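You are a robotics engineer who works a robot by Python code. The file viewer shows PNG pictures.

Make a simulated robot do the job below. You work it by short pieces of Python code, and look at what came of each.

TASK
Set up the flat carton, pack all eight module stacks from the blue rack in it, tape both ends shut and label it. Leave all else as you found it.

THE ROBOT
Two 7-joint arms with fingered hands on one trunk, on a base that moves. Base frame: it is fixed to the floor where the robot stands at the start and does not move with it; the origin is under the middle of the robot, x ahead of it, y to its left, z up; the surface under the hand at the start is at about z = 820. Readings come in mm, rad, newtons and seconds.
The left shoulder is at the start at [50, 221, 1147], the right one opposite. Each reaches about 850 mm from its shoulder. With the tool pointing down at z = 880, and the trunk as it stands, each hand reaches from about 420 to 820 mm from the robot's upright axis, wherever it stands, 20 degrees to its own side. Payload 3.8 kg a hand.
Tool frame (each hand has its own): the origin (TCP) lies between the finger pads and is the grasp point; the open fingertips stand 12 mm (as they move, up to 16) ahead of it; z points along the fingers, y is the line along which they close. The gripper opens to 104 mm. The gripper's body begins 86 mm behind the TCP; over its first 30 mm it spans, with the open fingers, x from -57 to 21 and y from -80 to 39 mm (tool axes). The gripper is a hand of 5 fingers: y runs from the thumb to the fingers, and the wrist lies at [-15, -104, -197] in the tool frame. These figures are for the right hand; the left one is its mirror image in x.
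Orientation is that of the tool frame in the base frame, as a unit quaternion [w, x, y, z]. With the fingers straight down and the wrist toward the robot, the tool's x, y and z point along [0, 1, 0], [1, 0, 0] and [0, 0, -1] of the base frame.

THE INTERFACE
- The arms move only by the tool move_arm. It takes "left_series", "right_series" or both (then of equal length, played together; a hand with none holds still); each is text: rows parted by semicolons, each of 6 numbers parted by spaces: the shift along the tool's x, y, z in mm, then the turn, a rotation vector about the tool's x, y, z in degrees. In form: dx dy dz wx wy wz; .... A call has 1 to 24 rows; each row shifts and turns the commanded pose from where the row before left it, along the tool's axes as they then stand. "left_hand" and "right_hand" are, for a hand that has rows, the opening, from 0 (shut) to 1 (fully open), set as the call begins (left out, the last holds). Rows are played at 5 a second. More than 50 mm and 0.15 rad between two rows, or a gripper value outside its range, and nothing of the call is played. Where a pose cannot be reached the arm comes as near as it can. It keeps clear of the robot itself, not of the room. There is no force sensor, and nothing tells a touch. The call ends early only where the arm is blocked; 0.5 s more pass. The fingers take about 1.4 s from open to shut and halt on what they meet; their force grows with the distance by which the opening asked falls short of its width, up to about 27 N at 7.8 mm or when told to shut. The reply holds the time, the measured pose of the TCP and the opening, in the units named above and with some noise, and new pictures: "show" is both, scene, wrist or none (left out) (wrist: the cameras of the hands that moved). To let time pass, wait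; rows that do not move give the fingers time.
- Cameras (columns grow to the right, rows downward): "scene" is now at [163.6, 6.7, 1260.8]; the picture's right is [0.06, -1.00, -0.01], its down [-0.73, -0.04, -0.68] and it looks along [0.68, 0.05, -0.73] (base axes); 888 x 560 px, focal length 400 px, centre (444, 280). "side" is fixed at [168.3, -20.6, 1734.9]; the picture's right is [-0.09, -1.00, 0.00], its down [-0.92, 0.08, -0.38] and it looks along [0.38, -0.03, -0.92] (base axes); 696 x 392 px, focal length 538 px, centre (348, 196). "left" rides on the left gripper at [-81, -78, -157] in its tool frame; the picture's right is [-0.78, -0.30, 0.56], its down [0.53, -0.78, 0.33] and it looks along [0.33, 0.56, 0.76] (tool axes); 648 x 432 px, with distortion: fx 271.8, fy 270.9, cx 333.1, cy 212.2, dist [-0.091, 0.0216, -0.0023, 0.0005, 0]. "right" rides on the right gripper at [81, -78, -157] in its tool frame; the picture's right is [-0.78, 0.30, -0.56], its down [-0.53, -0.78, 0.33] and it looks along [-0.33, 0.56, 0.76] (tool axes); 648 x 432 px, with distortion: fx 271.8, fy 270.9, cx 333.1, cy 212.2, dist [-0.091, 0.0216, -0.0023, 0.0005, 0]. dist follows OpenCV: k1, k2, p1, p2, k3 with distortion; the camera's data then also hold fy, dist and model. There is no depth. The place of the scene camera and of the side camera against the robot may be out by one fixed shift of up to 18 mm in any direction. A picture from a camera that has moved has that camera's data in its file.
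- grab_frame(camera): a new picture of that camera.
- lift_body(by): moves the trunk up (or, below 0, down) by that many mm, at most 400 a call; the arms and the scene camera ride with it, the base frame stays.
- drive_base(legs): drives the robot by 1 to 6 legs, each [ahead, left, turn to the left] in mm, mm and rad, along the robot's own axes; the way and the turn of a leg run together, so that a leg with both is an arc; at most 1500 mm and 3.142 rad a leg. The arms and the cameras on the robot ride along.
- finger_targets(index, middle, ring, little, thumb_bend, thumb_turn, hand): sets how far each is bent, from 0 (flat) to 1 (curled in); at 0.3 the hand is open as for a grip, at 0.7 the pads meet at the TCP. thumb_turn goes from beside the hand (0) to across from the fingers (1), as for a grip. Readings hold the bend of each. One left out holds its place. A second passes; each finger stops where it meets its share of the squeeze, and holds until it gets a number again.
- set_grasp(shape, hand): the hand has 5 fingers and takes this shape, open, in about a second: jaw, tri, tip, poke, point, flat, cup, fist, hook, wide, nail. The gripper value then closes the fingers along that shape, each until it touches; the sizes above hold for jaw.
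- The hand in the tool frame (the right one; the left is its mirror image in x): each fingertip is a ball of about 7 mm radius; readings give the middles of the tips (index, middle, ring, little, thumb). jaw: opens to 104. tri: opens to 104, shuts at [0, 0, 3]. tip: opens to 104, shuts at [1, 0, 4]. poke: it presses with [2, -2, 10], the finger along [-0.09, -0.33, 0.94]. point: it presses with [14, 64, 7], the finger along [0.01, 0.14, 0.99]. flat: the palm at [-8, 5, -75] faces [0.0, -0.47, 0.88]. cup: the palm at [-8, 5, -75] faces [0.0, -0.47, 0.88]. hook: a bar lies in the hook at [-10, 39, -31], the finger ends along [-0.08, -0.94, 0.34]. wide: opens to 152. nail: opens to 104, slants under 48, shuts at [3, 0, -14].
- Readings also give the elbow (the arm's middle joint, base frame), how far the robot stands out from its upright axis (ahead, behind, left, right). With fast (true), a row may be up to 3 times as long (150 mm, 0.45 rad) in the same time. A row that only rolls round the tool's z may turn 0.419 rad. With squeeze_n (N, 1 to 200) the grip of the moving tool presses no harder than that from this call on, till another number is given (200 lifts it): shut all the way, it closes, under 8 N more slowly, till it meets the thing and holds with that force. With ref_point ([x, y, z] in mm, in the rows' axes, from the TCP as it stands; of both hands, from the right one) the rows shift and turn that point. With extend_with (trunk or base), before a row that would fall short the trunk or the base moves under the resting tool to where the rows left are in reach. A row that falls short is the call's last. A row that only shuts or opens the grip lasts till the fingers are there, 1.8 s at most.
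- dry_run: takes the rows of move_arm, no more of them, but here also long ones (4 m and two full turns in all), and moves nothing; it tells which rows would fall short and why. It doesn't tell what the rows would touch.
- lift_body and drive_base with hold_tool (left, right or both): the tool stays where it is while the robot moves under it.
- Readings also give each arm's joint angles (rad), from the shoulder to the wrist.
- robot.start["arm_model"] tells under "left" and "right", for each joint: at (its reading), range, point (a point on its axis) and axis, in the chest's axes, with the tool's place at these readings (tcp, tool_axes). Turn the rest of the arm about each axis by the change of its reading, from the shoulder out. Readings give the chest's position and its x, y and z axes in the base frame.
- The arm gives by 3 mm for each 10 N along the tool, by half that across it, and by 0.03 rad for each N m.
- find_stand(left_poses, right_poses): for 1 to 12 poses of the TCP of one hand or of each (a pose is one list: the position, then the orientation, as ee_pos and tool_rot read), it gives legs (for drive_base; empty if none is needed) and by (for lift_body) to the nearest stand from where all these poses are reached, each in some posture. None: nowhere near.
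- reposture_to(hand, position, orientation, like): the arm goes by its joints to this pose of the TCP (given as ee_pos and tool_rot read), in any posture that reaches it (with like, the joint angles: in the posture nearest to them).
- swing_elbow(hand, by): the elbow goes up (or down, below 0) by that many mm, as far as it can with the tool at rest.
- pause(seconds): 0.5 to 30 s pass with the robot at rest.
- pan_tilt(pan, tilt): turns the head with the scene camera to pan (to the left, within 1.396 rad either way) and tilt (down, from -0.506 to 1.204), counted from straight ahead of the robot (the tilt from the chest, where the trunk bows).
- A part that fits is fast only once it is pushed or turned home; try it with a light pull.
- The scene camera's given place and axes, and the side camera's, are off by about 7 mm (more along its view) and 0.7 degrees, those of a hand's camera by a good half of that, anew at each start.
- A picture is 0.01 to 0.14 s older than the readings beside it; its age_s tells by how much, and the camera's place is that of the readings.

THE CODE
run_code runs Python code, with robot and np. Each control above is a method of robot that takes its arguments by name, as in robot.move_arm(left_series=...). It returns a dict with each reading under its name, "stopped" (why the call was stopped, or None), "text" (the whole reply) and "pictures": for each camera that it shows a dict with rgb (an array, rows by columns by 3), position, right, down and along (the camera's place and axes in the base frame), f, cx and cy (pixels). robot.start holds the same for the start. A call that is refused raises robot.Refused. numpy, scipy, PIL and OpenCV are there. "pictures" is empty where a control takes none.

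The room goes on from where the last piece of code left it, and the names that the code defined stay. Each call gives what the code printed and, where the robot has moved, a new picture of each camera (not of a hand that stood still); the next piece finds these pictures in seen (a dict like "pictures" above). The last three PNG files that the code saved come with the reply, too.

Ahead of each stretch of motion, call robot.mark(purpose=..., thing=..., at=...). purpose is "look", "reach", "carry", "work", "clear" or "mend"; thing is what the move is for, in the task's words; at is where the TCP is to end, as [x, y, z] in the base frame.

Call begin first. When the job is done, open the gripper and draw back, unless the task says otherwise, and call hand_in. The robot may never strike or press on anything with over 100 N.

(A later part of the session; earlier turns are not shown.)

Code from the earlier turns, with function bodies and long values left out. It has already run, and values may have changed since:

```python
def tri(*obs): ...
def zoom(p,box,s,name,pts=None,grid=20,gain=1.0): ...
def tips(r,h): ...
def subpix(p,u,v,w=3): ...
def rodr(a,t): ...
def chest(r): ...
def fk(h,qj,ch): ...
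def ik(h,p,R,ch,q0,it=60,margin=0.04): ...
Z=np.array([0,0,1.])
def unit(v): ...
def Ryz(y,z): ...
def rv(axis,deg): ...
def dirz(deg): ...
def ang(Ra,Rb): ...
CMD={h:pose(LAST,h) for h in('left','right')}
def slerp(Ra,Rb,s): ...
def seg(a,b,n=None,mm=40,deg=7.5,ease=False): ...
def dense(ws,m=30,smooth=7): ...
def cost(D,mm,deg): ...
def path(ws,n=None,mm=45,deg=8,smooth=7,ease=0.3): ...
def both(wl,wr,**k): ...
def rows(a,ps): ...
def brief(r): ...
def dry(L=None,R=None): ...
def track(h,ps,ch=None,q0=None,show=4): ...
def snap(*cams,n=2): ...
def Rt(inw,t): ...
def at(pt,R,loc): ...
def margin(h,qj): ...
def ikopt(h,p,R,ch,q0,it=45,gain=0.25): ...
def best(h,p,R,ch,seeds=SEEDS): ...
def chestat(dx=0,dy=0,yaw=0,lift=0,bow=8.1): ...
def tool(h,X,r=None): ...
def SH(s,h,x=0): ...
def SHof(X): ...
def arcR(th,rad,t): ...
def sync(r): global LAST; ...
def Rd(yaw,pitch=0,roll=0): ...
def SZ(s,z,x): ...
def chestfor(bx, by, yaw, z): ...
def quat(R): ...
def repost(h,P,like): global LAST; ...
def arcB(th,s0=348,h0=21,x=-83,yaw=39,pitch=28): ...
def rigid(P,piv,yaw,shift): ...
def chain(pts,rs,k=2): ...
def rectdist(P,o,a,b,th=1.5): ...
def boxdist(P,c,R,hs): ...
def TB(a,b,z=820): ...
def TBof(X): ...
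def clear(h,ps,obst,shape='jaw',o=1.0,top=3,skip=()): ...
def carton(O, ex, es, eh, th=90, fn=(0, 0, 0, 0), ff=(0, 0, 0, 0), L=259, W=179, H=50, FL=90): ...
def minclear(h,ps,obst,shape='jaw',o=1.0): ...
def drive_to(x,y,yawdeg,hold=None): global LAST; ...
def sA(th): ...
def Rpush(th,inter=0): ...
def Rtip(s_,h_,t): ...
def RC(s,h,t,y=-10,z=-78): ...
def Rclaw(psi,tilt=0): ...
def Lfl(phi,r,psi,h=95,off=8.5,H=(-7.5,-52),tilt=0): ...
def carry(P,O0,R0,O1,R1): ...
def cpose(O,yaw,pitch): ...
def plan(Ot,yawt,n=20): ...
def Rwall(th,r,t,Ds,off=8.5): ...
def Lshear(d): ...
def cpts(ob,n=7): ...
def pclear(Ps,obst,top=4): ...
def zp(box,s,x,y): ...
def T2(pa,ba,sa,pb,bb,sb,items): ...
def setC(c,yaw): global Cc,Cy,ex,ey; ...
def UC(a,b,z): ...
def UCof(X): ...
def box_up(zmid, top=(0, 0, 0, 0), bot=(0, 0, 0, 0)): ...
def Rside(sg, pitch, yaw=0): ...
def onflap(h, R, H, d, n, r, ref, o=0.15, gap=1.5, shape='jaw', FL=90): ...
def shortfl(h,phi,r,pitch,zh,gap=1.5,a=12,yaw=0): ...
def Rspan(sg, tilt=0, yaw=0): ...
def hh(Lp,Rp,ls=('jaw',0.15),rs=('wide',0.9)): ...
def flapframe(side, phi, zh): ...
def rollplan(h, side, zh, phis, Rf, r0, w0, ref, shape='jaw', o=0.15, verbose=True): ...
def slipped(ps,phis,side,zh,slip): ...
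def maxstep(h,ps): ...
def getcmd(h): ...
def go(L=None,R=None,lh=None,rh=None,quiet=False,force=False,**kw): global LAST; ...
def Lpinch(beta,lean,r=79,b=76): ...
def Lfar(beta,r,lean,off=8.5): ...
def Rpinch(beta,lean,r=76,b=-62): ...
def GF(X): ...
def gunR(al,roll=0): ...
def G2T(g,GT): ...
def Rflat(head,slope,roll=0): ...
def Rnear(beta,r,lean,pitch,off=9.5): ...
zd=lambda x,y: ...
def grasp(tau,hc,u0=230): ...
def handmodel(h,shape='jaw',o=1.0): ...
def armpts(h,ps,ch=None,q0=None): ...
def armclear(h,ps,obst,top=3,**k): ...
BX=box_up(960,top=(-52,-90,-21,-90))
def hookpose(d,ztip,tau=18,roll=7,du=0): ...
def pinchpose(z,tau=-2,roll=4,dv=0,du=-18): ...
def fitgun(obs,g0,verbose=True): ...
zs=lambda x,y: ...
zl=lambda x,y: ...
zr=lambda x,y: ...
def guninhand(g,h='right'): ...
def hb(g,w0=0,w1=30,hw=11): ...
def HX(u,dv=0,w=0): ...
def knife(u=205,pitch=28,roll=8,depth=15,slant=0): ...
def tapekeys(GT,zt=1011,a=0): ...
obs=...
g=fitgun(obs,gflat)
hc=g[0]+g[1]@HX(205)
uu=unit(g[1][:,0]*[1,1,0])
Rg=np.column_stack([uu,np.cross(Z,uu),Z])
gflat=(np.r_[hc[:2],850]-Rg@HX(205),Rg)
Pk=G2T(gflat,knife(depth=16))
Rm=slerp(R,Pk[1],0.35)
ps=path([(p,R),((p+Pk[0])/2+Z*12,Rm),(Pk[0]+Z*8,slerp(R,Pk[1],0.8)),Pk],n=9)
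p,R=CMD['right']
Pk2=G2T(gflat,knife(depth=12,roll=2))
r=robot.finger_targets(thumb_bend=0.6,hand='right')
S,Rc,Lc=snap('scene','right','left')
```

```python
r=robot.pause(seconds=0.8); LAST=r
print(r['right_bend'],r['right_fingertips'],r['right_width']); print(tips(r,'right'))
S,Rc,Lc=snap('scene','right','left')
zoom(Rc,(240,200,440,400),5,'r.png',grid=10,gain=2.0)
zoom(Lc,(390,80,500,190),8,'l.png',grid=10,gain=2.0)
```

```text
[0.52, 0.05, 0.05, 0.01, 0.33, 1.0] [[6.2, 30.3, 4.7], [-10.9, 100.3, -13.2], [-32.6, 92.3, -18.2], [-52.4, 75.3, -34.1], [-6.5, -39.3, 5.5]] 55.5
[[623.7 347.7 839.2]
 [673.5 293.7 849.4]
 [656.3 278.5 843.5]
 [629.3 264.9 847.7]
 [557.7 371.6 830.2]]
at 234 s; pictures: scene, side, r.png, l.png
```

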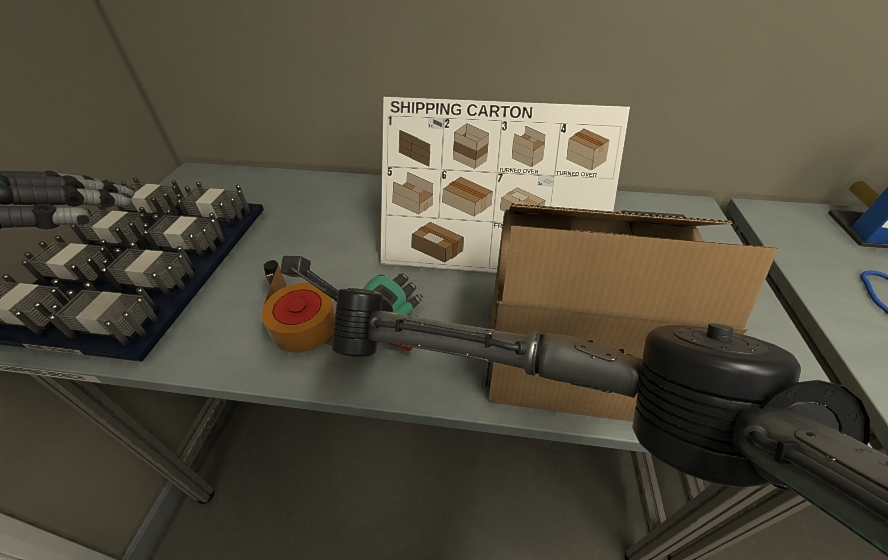

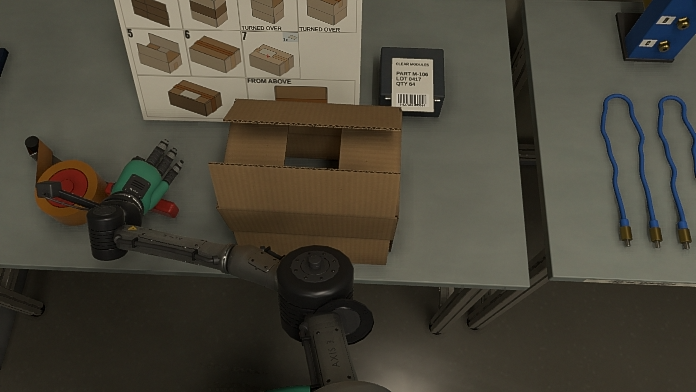

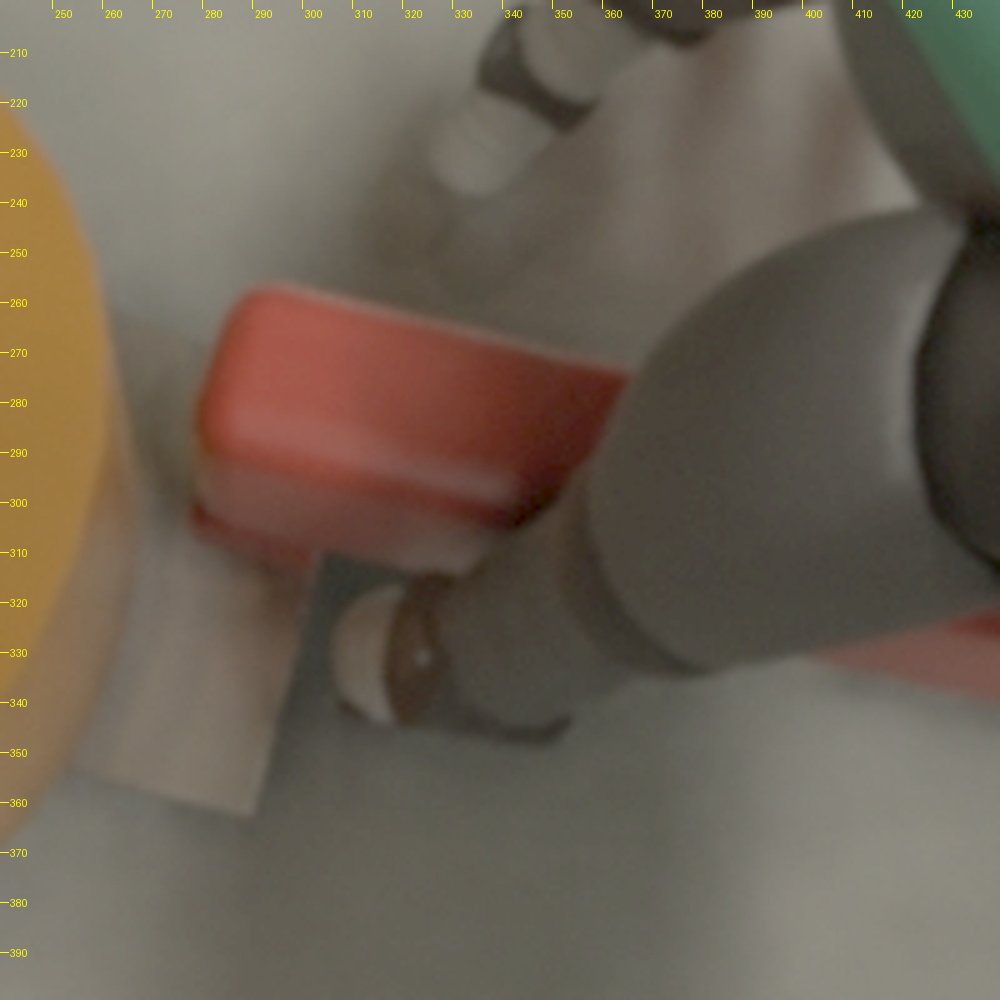

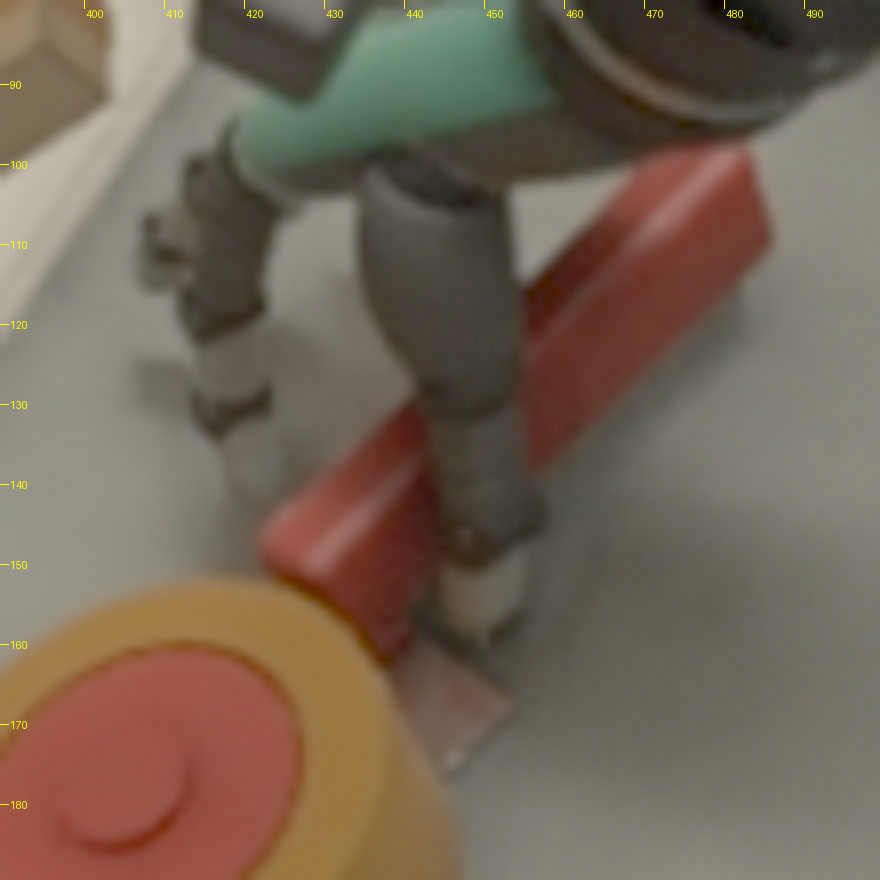

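```python
print(tri((Rc,*zp((240,200,440,400),5,352,715)),(Lc,*zp((390,80,500,190),8,495,635))))
print(tri((Rc,*zp((240,200,440,400),5,253,816)),(Lc,*zp((390,80,500,190),8,512,708))))
obs=[('roller',(Lc,*zp((300,0,540,230),5,234,1016))),('roller',(S,*zp((240,190,450,360),5,155,372))),('roller',(Rc,*zp((0,0,648,432),2,111,302))),
     ('hub',(S,*zp((240,190,450,360),5,282,575))),('hub',(Lc,*zp((300,0,540,230),5,523,890))),('hub',(Rc,*zp((0,0,648,432),2,291,559))),
     ('plate',(Rc,*zp((240,200,440,400),5,253,816))),('plate',(Lc,*zp((390,80,500,190),8,512,708)))]
g=fitgun(obs,gflat); print(g[0],np.round(g[1],3).tolist())
gh=guninhand(g)
for u in(170,200,230,260,290):
    X=HX(u); print(u,g[0]+g[1]@X,gh[0]+gh[1]@X)
print(LAST['text'])
```

```text
(array([551.8, 375.5, 827.4]), [0.2, 0.2])
(array([543.5, 389.1, 821.1]), [0.6, 0.6])
[('roller', [-0.5, -1.0]), ('roller', [0.7, 0.7]), ('roller', [-0.1, 0.4]), ('hub', [0.8, -0.5]), ('hub', [1.0, -1.1]), ('hub', [-0.6, 0.0]), ('plate', [-0.2, -0.6]), ('plate', [0.8, 0.7])]
[679.9 523.8 851.4] [[-0.524, 0.851, -0.031], [-0.851, -0.524, -0.0], [-0.017, 0.026, 1.0]]
170 [583.9 382.7 848.3] [ 21.5 -21.1   0.4]
200 [571.6 355.4 847.9] [ -5.2 -18.7 -13.1]
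230 [559.3 328.  847.6] [-31.9 -16.3 -26.6]
260 [547.1 300.6 847.2] [-58.5 -13.9 -40.2]
290 [534.8 273.2 846.8] [-85.2 -11.5 -53.7]
time_s: 233.7
left_ee_pos: [452.7, 623.3, 1073.5]
left_tool_rot: [0.062, 0.894, 0.443, 0.032]
left_width: 0.0
left_shape: flat
left_bend: [0.0, 0.0, 0.0, 0.03, 0.7, 0.0]
left_fingertips: [[-12.8, 98.1, -24.7], [10.5, 106.0, -20.6], [33.2, 98.3, -24.6], [53.7, 72.8, -31.9], [-40.8, 57.0, -46.8]]
left_joint angles: [1.075, 1.564, -0.949, 1.789, 2.028, -0.972, -0.66]
left_elbow: [29.6, 721.5, 1233.6]
right_ee_pos: [593.4, 355.6, 839.4]
right_tool_rot: [-0.108, 0.833, 0.498, 0.215]
right_width: 55.5
right_shape: fingers
right_bend: [0.52, 0.05, 0.05, 0.01, 0.33, 1.0]
right_fingertips: [[6.2, 30.3, 4.7], [-10.9, 100.3, -13.2], [-32.6, 92.3, -18.2], [-52.4, 75.3, -34.1], [-6.5, -39.3, 5.5]]
right_joint angles: [1.03, 0.084, -1.452, 1.208, 0.169, -1.197, 2.122]
right_elbow: [318.3, 20.5, 1070.9]
trunk travel left (down, up): [-306.0, 150.0]
robot x, y, heading: [25.8, 207.3, 0.104]
stands out: [665.0, 362.0, 570.0, 342.0]
chest position: [12.4, 205.3, 1234.9]
chest axes: [[0.9926, 0.1052, -0.0606], [-0.1054, 0.9944, -0.0002], [0.0602, 0.0066, 0.9982]]
head pan, tilt: [-0.098, 0.721]
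at 234 s; pictures: none, as the robot has not moved
```

```python
hc=g[0]+g[1]@HX(205)
uu=unit(g[1][:,0]*[1,1,0]); Rg=np.column_stack([uu,np.cross(Z,uu),Z]); gflat=(np.r_[hc[:2],850]-Rg@HX(205),Rg)
Pk=G2T(gflat,knife(u=206,pitch=37,roll=2,depth=13)); Pk=(Pk[0]-Pk[1][:,1]*2,Pk[1]); print(Pk[0])
ps=path([CMD['right'],Pk],n=4); armclear('right',ps,BX)
for X in LAST['right_fingertips']: print(Pk[0]+Pk[1]@np.array(X))
robot.mark(purpose='mend',thing='tape gun',at=Pk[0].round().tolist())
r=go(R=ps)
print(r['right_bend'],r['right_fingertips'],r['right_width']); print(tips(r,'right'))
S,Rc,Lc=snap('scene','right','left')
zoom(Rc,(0,0,648,432),2,'r.png',grid=20,gain=1.8)
zoom(Lc,(300,0,540,230),5,'l.png',grid=20,gain=1.8)
```

```text
[570.8 357.7 839.6]
right arm clear: [((49, 7, 0), 'AB'), ((49, 7, 0), 'BC'), ((50, 7, 0), 'BCf')]
[601.7 352.4 840.6]
[655.4 301.6 847. ]
[640.1 286.2 837.7]
[614.2 270.  837.9]
[534.5 371.9 829.9]
left [ 452.6  623.  1073.7] err [ 0.1  0.4 -1. ] 0.0deg w 0.0 q [1.08, 1.56, -0.95, 1.79, 2.03, -0.97, -0.66] elb [30.0, 722.0, 1234.0]
right [570.  358.  839.1] err [-0.8  0.3 -0.5] 0.6deg w 54.3 q [0.96, 0.21, -1.47, 1.39, 0.03, -1.08, 2.24] elb [310.0, -17.0, 1058.0]
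t 234.9 stopped None chest [12.4, 204.9, 1234.9] base [25.9, 207.3, 0.104]
[0.52, 0.05, 0.05, 0.01, 0.33, 1.0] [[6.2, 30.3, 4.7], [-10.9, 100.3, -13.2], [-32.6, 92.3, -18.2], [-52.4, 75.3, -34.1], [-7.8, -38.2, 5.6]] 54.3
[[600.8 352.6 840.2]
 [654.3 301.6 847.3]
 [639.  286.2 838. ]
 [613.  270.1 838.3]
 [534.4 370.9 828.4]]
at 235 s; pictures: scene, right, side, r.png, l.png
```

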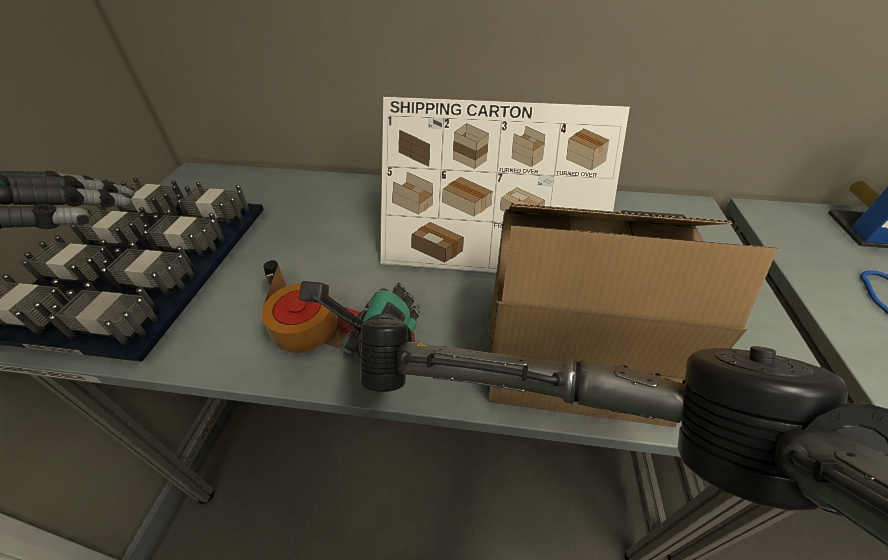

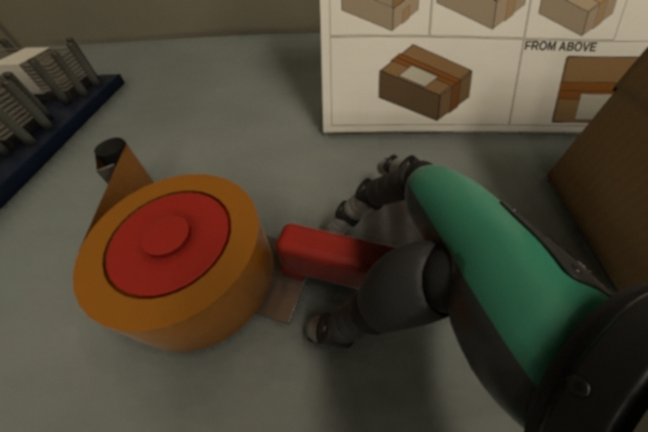

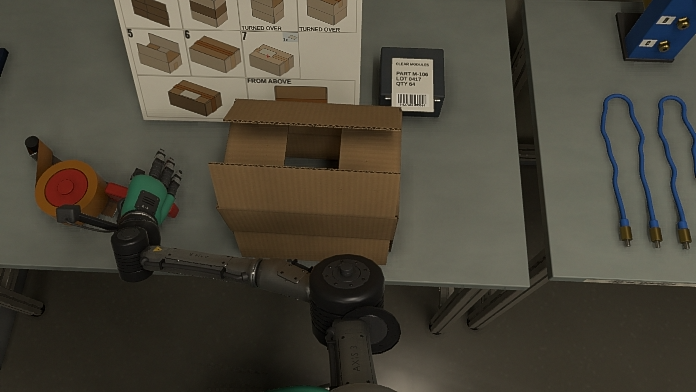

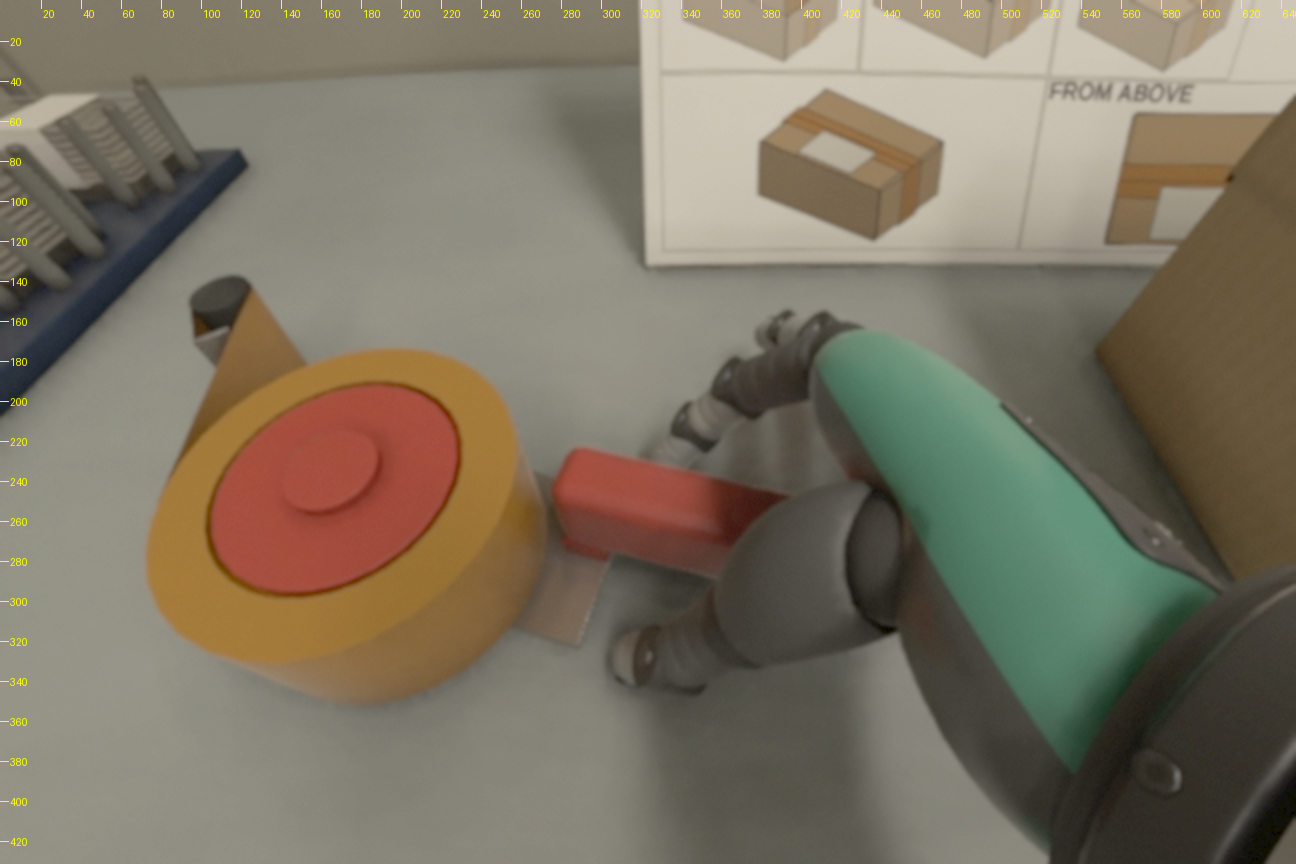

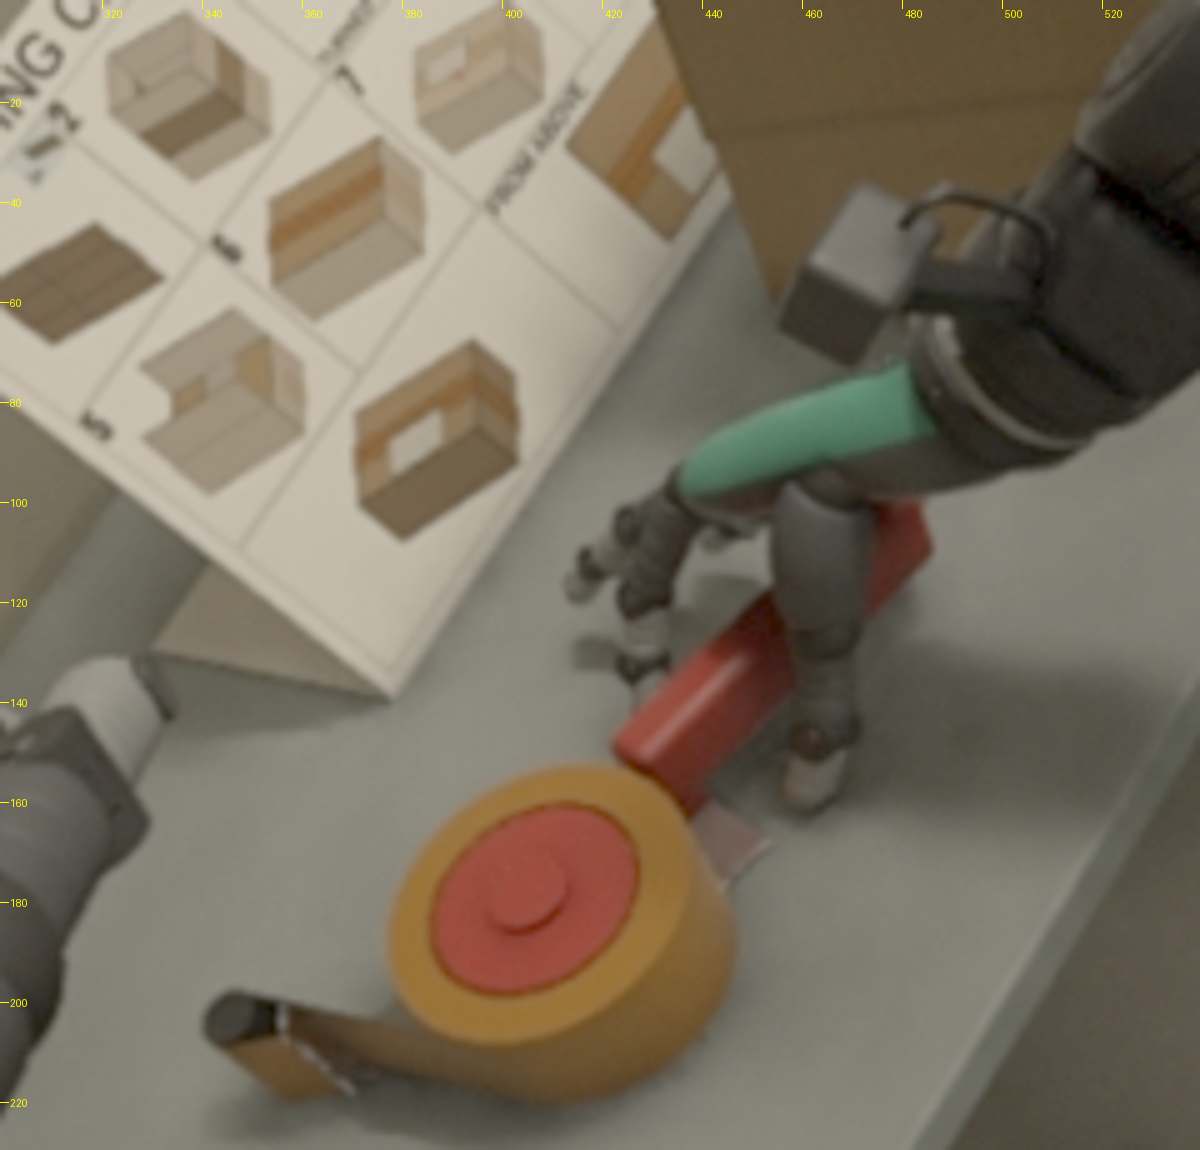

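```python
robot.mark(purpose='reach',thing='tape gun',at=Pk[0].round().tolist())
r=robot.finger_targets(index=0.61,thumb_bend=0.7,thumb_turn=1.0,hand='right'); LAST=r
print(r['right_bend'],r['right_fingertips'],r['right_width']); print(tips(r,'right'))
S,Rc,Lc=snap('scene','right','left')
zoom(Rc,(0,0,648,432),2,'r.png',grid=20,gain=1.8)
zoom(Lc,(300,0,540,230),5,'l.png',grid=20,gain=1.8)
```

```text
[0.62, 0.05, 0.05, 0.01, 0.11, 1.0] [[4.5, 17.1, 3.7], [-10.9, 100.3, -13.2], [-32.6, 92.3, -18.2], [-52.4, 75.3, -34.1], [-7.0, -47.3, 3.4]] 51.8
[[588.5 356.3 839. ]
 [654.8 301.6 846.8]
 [639.5 286.2 837.5]
 [613.5 270.1 837.8]
 [526.2 374.1 829.8]]
at 236 s; pictures: scene, side, r.png, l.png
```

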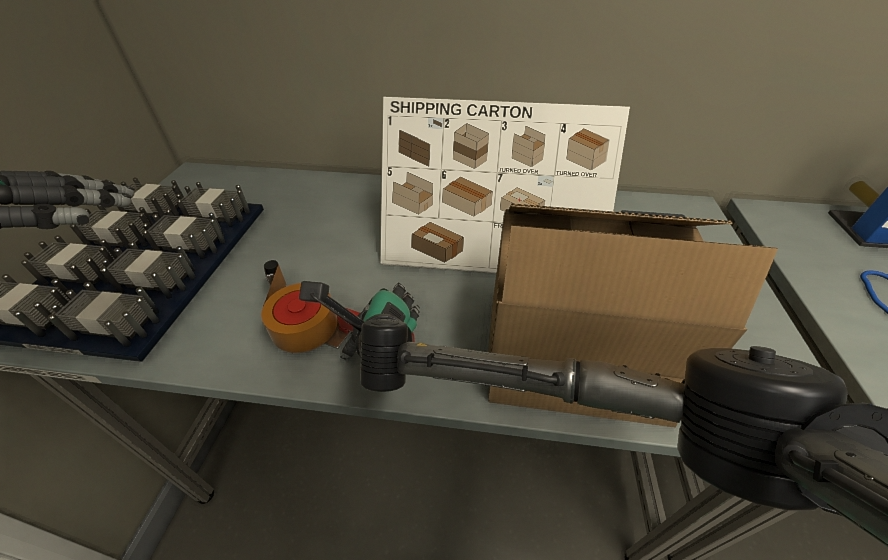

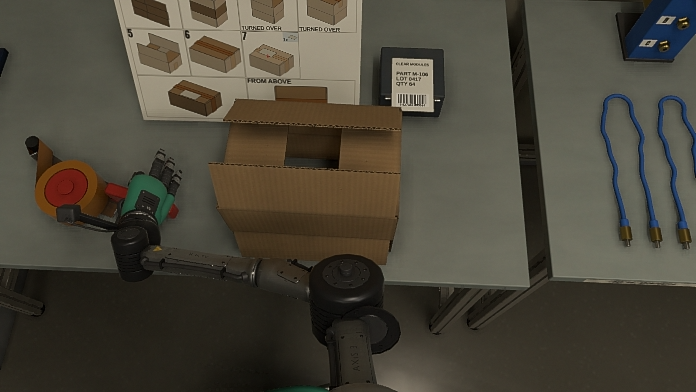

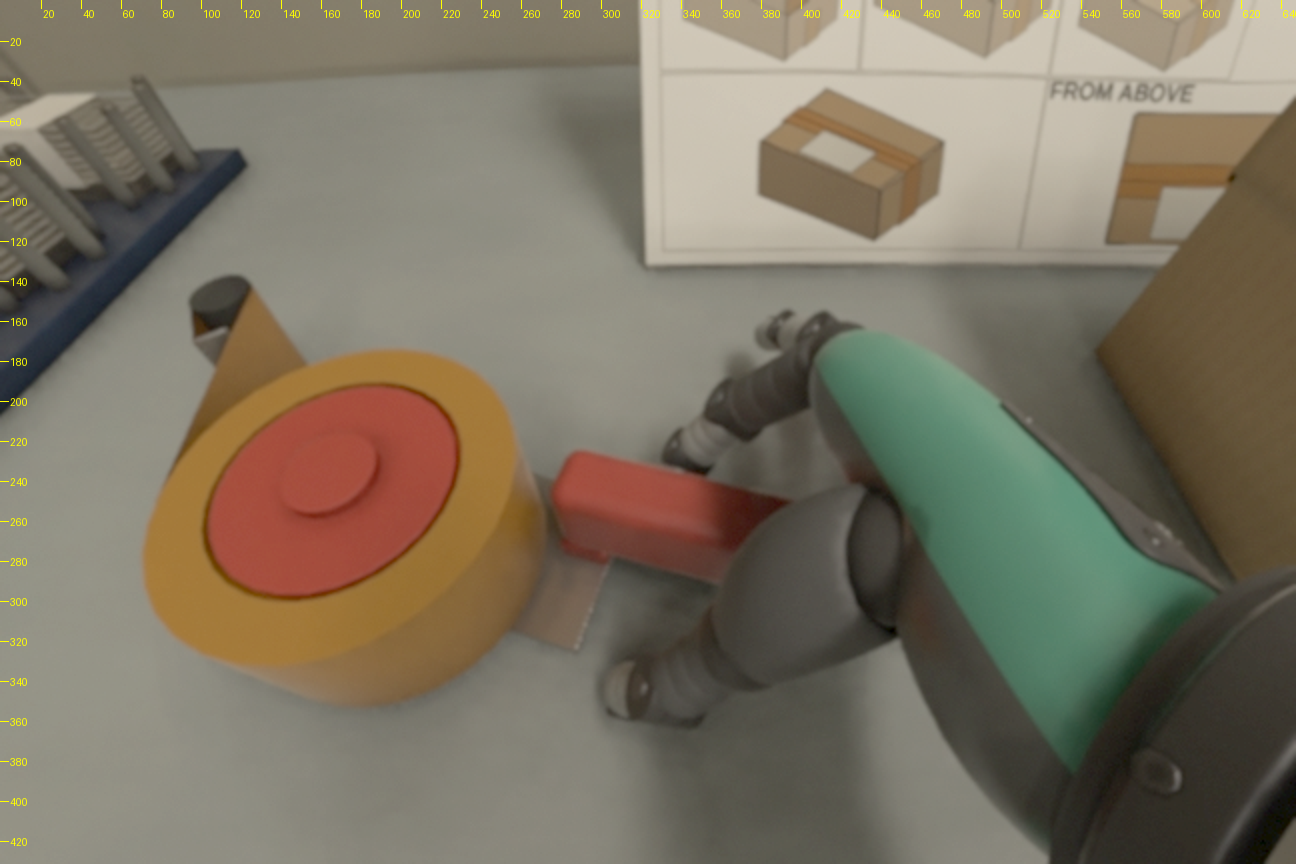

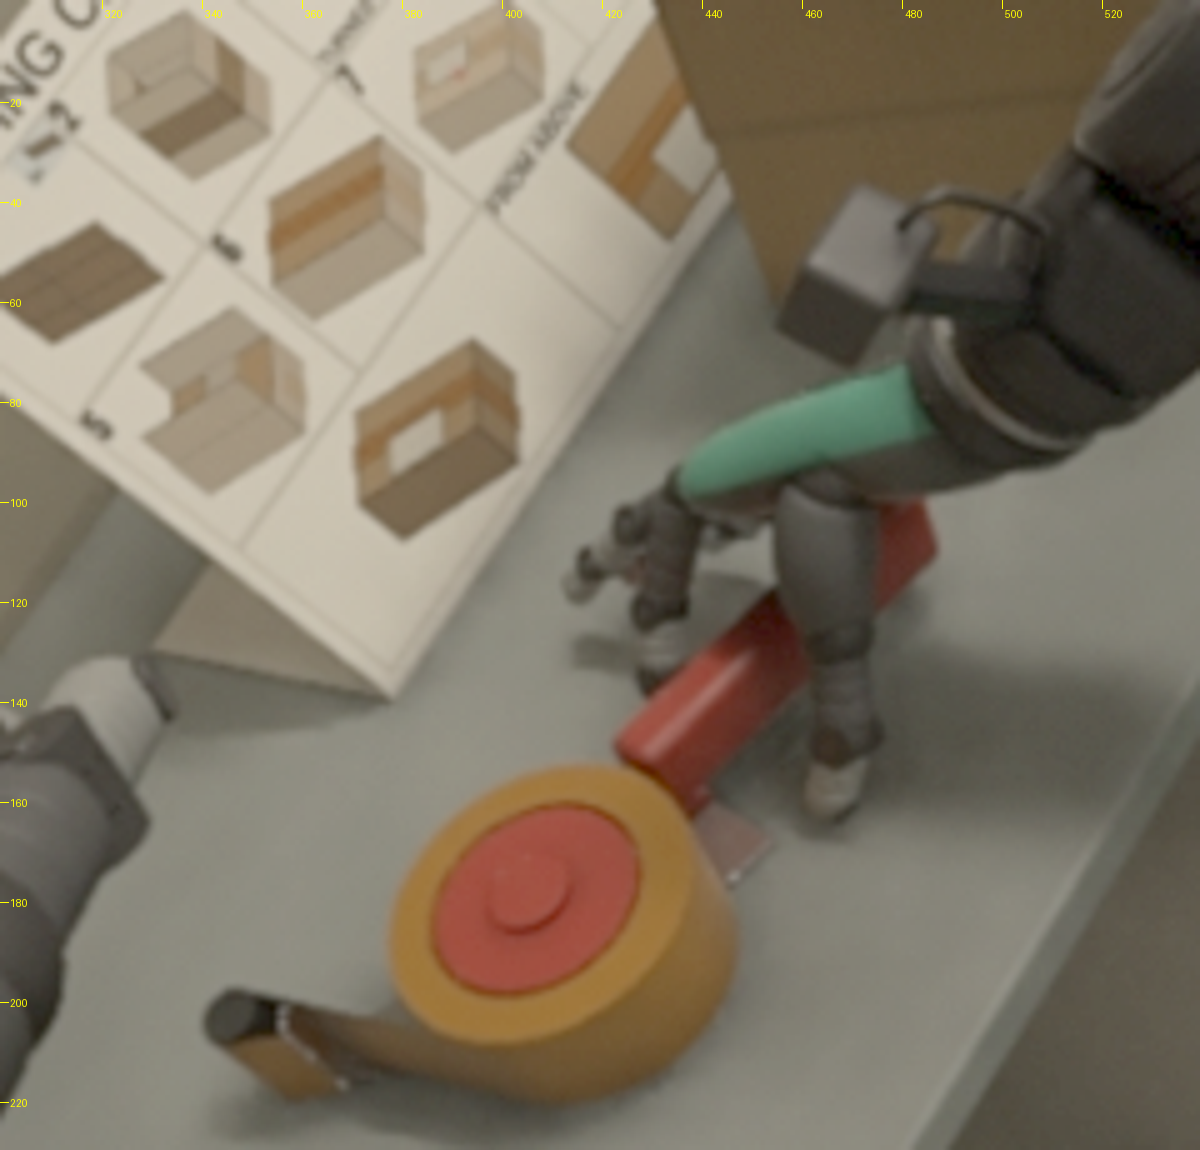

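```python
r=robot.pause(seconds=1.5); LAST=r
print(r['right_bend'],r['right_fingertips'],r['right_width']); print(tips(r,'right'))
```

```text
[0.61, 0.05, 0.05, 0.01, 0.11, 1.0] [[5.6, 19.7, 4.1], [-10.9, 100.3, -13.2], [-32.6, 92.3, -18.2], [-52.4, 75.3, -34.1], [-7.0, -47.3, 3.4]] 52.5
[[591.1 356.3 839.4]
 [654.6 301.7 846.8]
 [639.3 286.3 837.5]
 [613.3 270.2 837.8]
 [526.  374.2 829.8]]
at 238 s; pictures: scene, side
```

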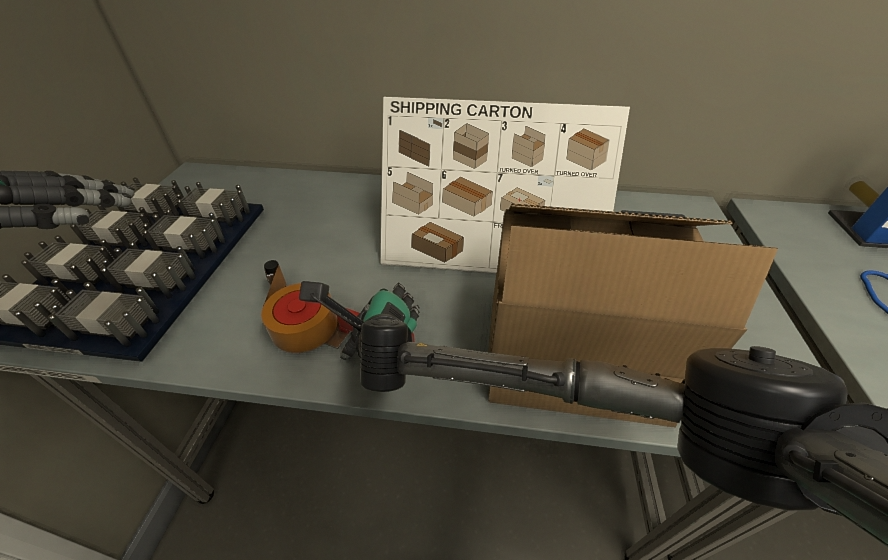

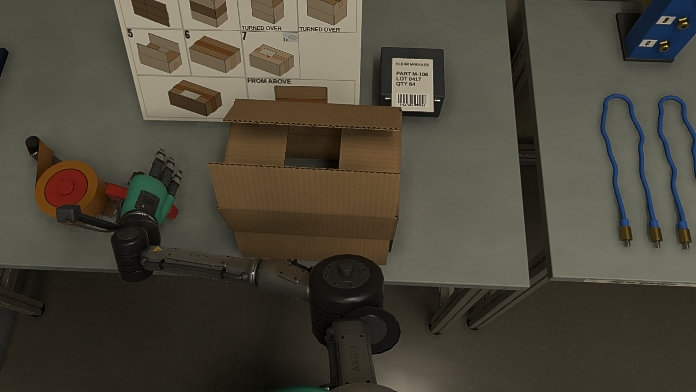

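```python
p,R=CMD['right']; go(R=[(p+Z*3,R)],quiet=True)
r=robot.finger_targets(thumb_bend=0.25,thumb_turn=1.0,hand='right'); LAST=r
print(r['right_bend'],r['right_fingertips'][4],tips(r,'right')[4])
r=robot.finger_targets(thumb_bend=0.7,hand='right'); LAST=r
print(r['right_bend'],r['right_fingertips'][4],tips(r,'right')[4])
```

```text
[0.61, 0.05, 0.05, 0.01, 0.18, 0.99] [1.2, -63.0, -0.8] [513.2 384.3 841.6]
[0.61, 0.05, 0.05, 0.01, 0.79, 1.0] [-3.0, -19.5, 5.8] [553.3 366.8 835.6]
at 240 s; pictures: scene, right, side
```

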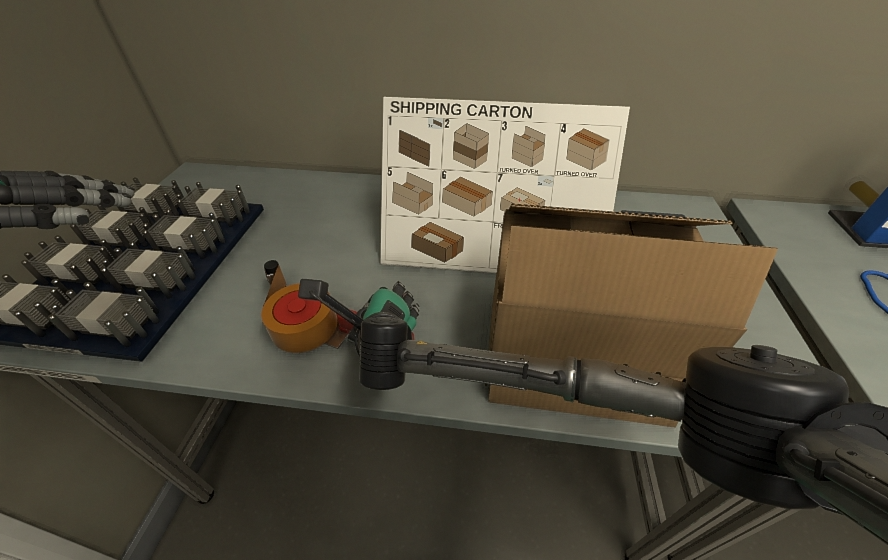

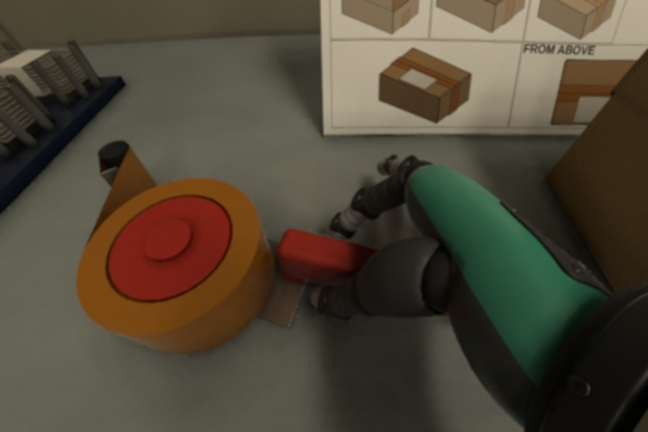

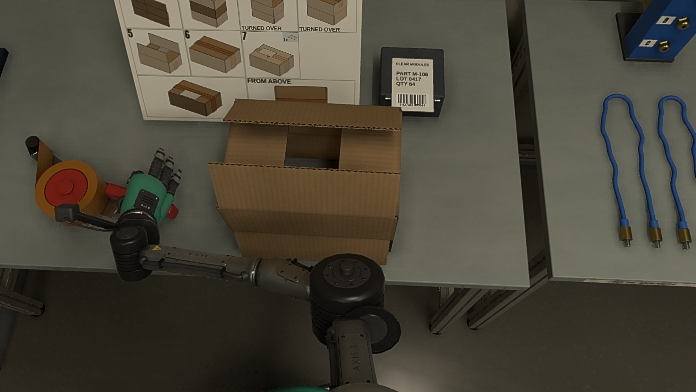

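```python
r=robot.finger_targets(index=0.85,thumb_bend=1.0,hand='right'); LAST=r
print(r['right_bend'],r['right_fingertips'],r['right_width'])
S,Rc,Lc=snap('scene','right','left')
zoom(Rc,(0,0,648,432),2,'r.png',grid=20,gain=1.8)
zoom(Lc,(300,0,540,230),5,'l.png',grid=20,gain=1.8)
```

```text
[0.55, 0.05, 0.05, 0.0, 0.79, 1.0] [[9.3, 23.8, 6.1], [-10.9, 100.3, -13.2], [-32.6, 92.3, -18.2], [-52.4, 77.5, -36.9], [0.4, -6.1, 2.5]] 16.8
at 242 s; pictures: scene, right, side, r.png, l.png
```

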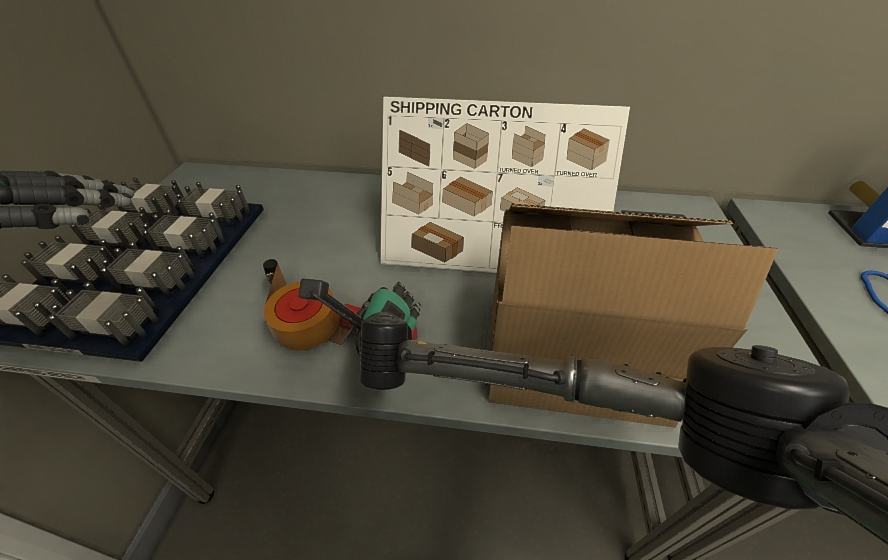

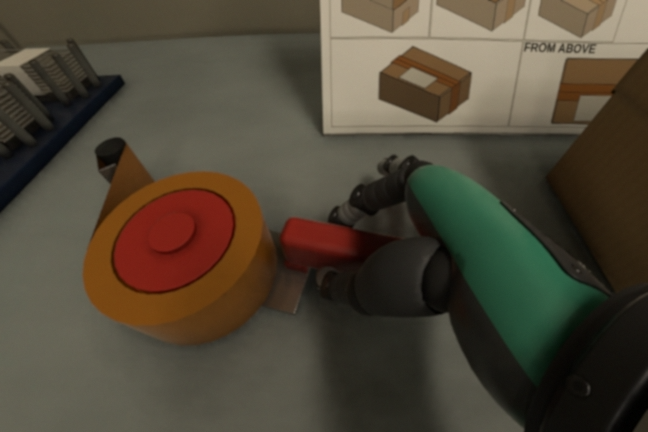

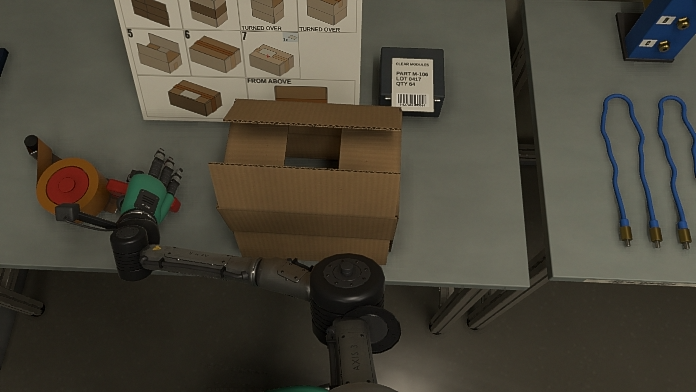

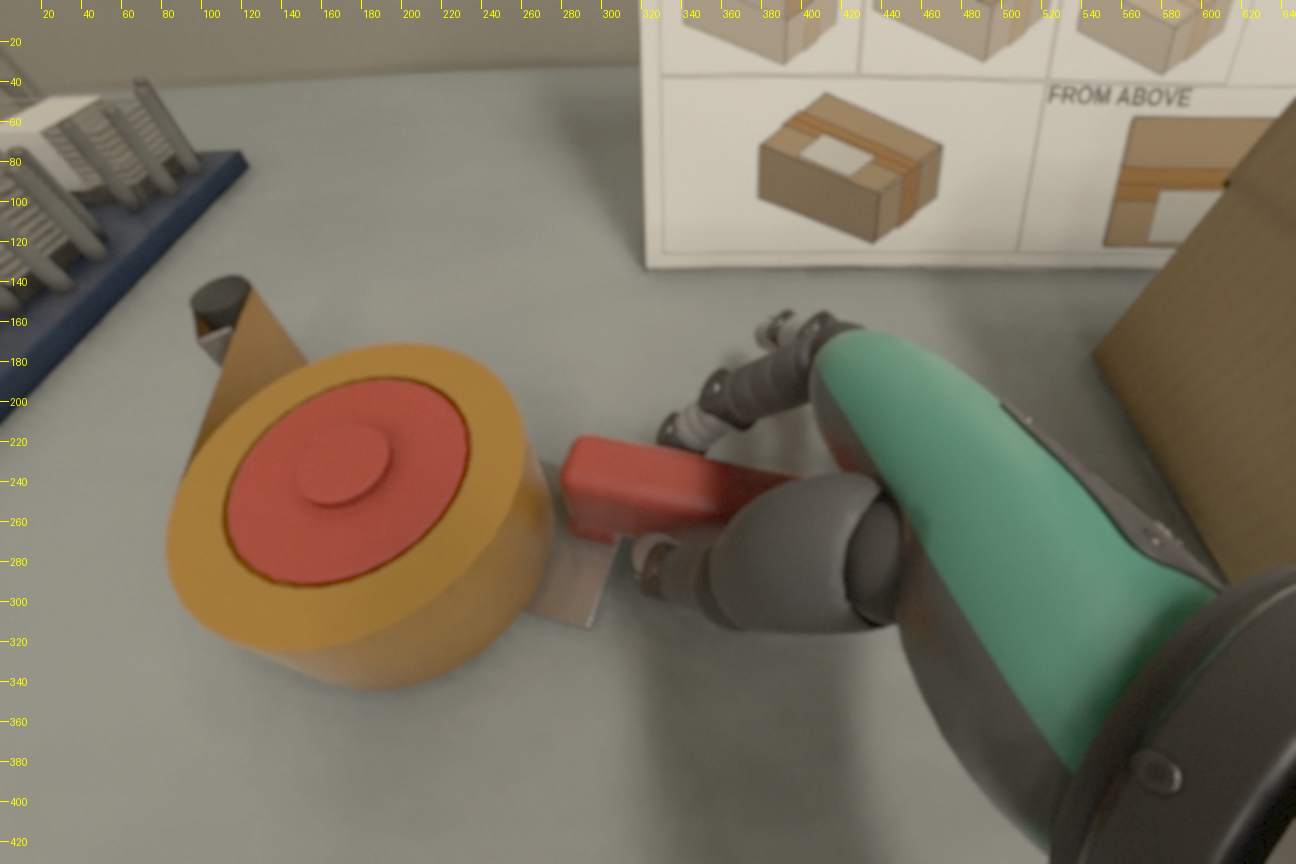

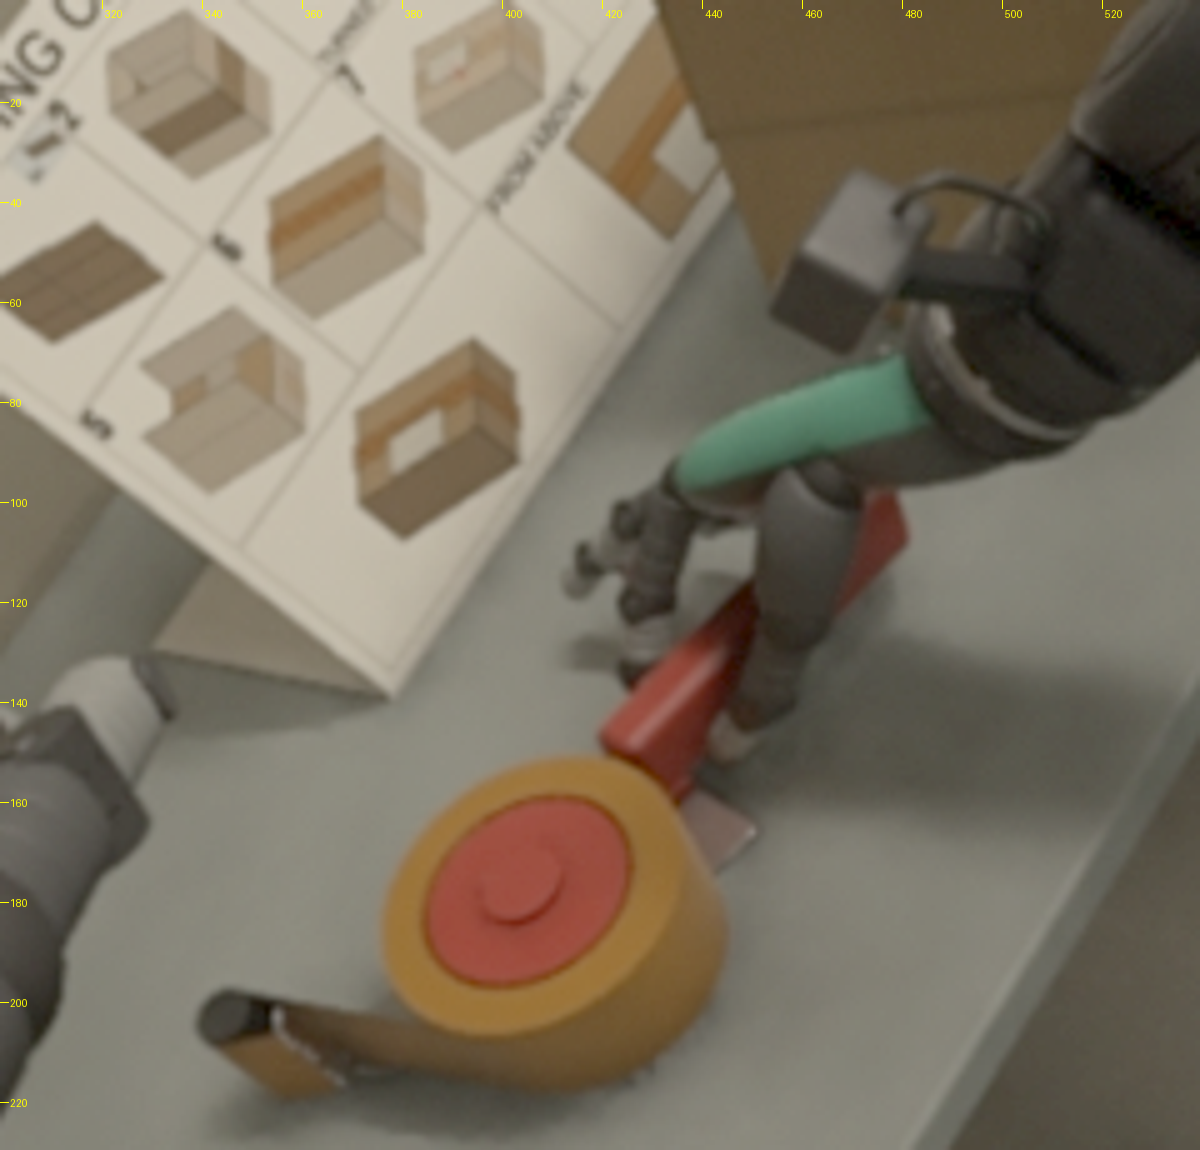

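```python
p,R=CMD['right']
robot.mark(purpose='carry',thing='tape gun',at=(p+Z*25).round().tolist())
r=go(R=[(p+Z*5,R),(p+Z*15,R),(p+Z*25,R)])
print(r['right_bend'],r['right_fingertips'],r['right_width'])
r=robot.finger_targets(middle=1.0,ring=1.0,little=1.0,hand='right'); LAST=r
print(r['right_bend'],r['right_fingertips'],r['right_width'])
r=robot.pause(seconds=2.0); LAST=r
print(r['right_bend'],r['right_fingertips'],r['right_width']); brief(r)
S,Rc,Lc=snap('scene','right','left')
zoom(S,(240,190,450,400),5,'s.png',grid=10,gain=1.6)
zoom(Rc,(0,0,648,432),2,'r.png',grid=20,gain=1.8)
zoom(Lc,(300,0,540,230),5,'l.png',grid=20,gain=1.8)
```

```text
left [ 453.2  623.5 1073.1] err [ 0.7  0.9 -1.6] 0.0deg w 0.0 q [1.07, 1.56, -0.95, 1.79, 2.03, -0.97, -0.66] elb [30.0, 722.0, 1234.0]
right [570.2 358.6 867.9] err [-0.6  0.9  0.3] 0.6deg w 16.8 q [1.0, 0.23, -1.45, 1.46, 0.08, -1.14, 2.21] elb [317.0, -26.0, 1062.0]
t 243.0 stopped None chest [13.0, 205.5, 1235.3] base [25.8, 207.3, 0.102]
[0.56, 0.05, 0.05, 0.0, 0.81, 1.0] [[10.3, 22.1, 5.1], [-10.9, 100.3, -13.2], [-32.6, 92.3, -18.2], [-52.2, 77.3, -37.5], [-3.8, -5.4, 3.4]] 16.8
[0.56, 0.36, 0.41, 0.03, 0.76, 1.0] [[10.3, 22.1, 5.1], [-10.6, 49.1, 10.1], [-32.2, 43.1, 2.9], [-51.6, 73.7, -33.8], [-3.8, -5.4, 3.4]] 16.7
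[0.56, 0.56, 0.66, 0.22, 0.75, 1.0] [[8.7, 22.8, 5.8], [-11.5, 22.3, 7.9], [-27.6, 13.2, -0.4], [-50.5, 63.1, -24.0], [0.3, -7.1, 4.1]] 16.7
left [ 453.2  623.4 1073.3] err [ 0.7  0.8 -1.4] 0.0deg w 0.0 q [1.08, 1.56, -0.95, 1.79, 2.03, -0.97, -0.66] elb [30.0, 722.0, 1234.0]
right [569.4 358.1 868.6] err [-1.4  0.4  1. ] 0.4deg w 16.7 q [1.0, 0.24, -1.45, 1.46, 0.08, -1.14, 2.22] elb [314.0, -24.0, 1064.0]
t 246.2 stopped None chest [13.0, 205.4, 1235.3] base [25.8, 207.3, 0.102]
at 246 s; pictures: scene, right, side, s.png, r.png, l.png
```

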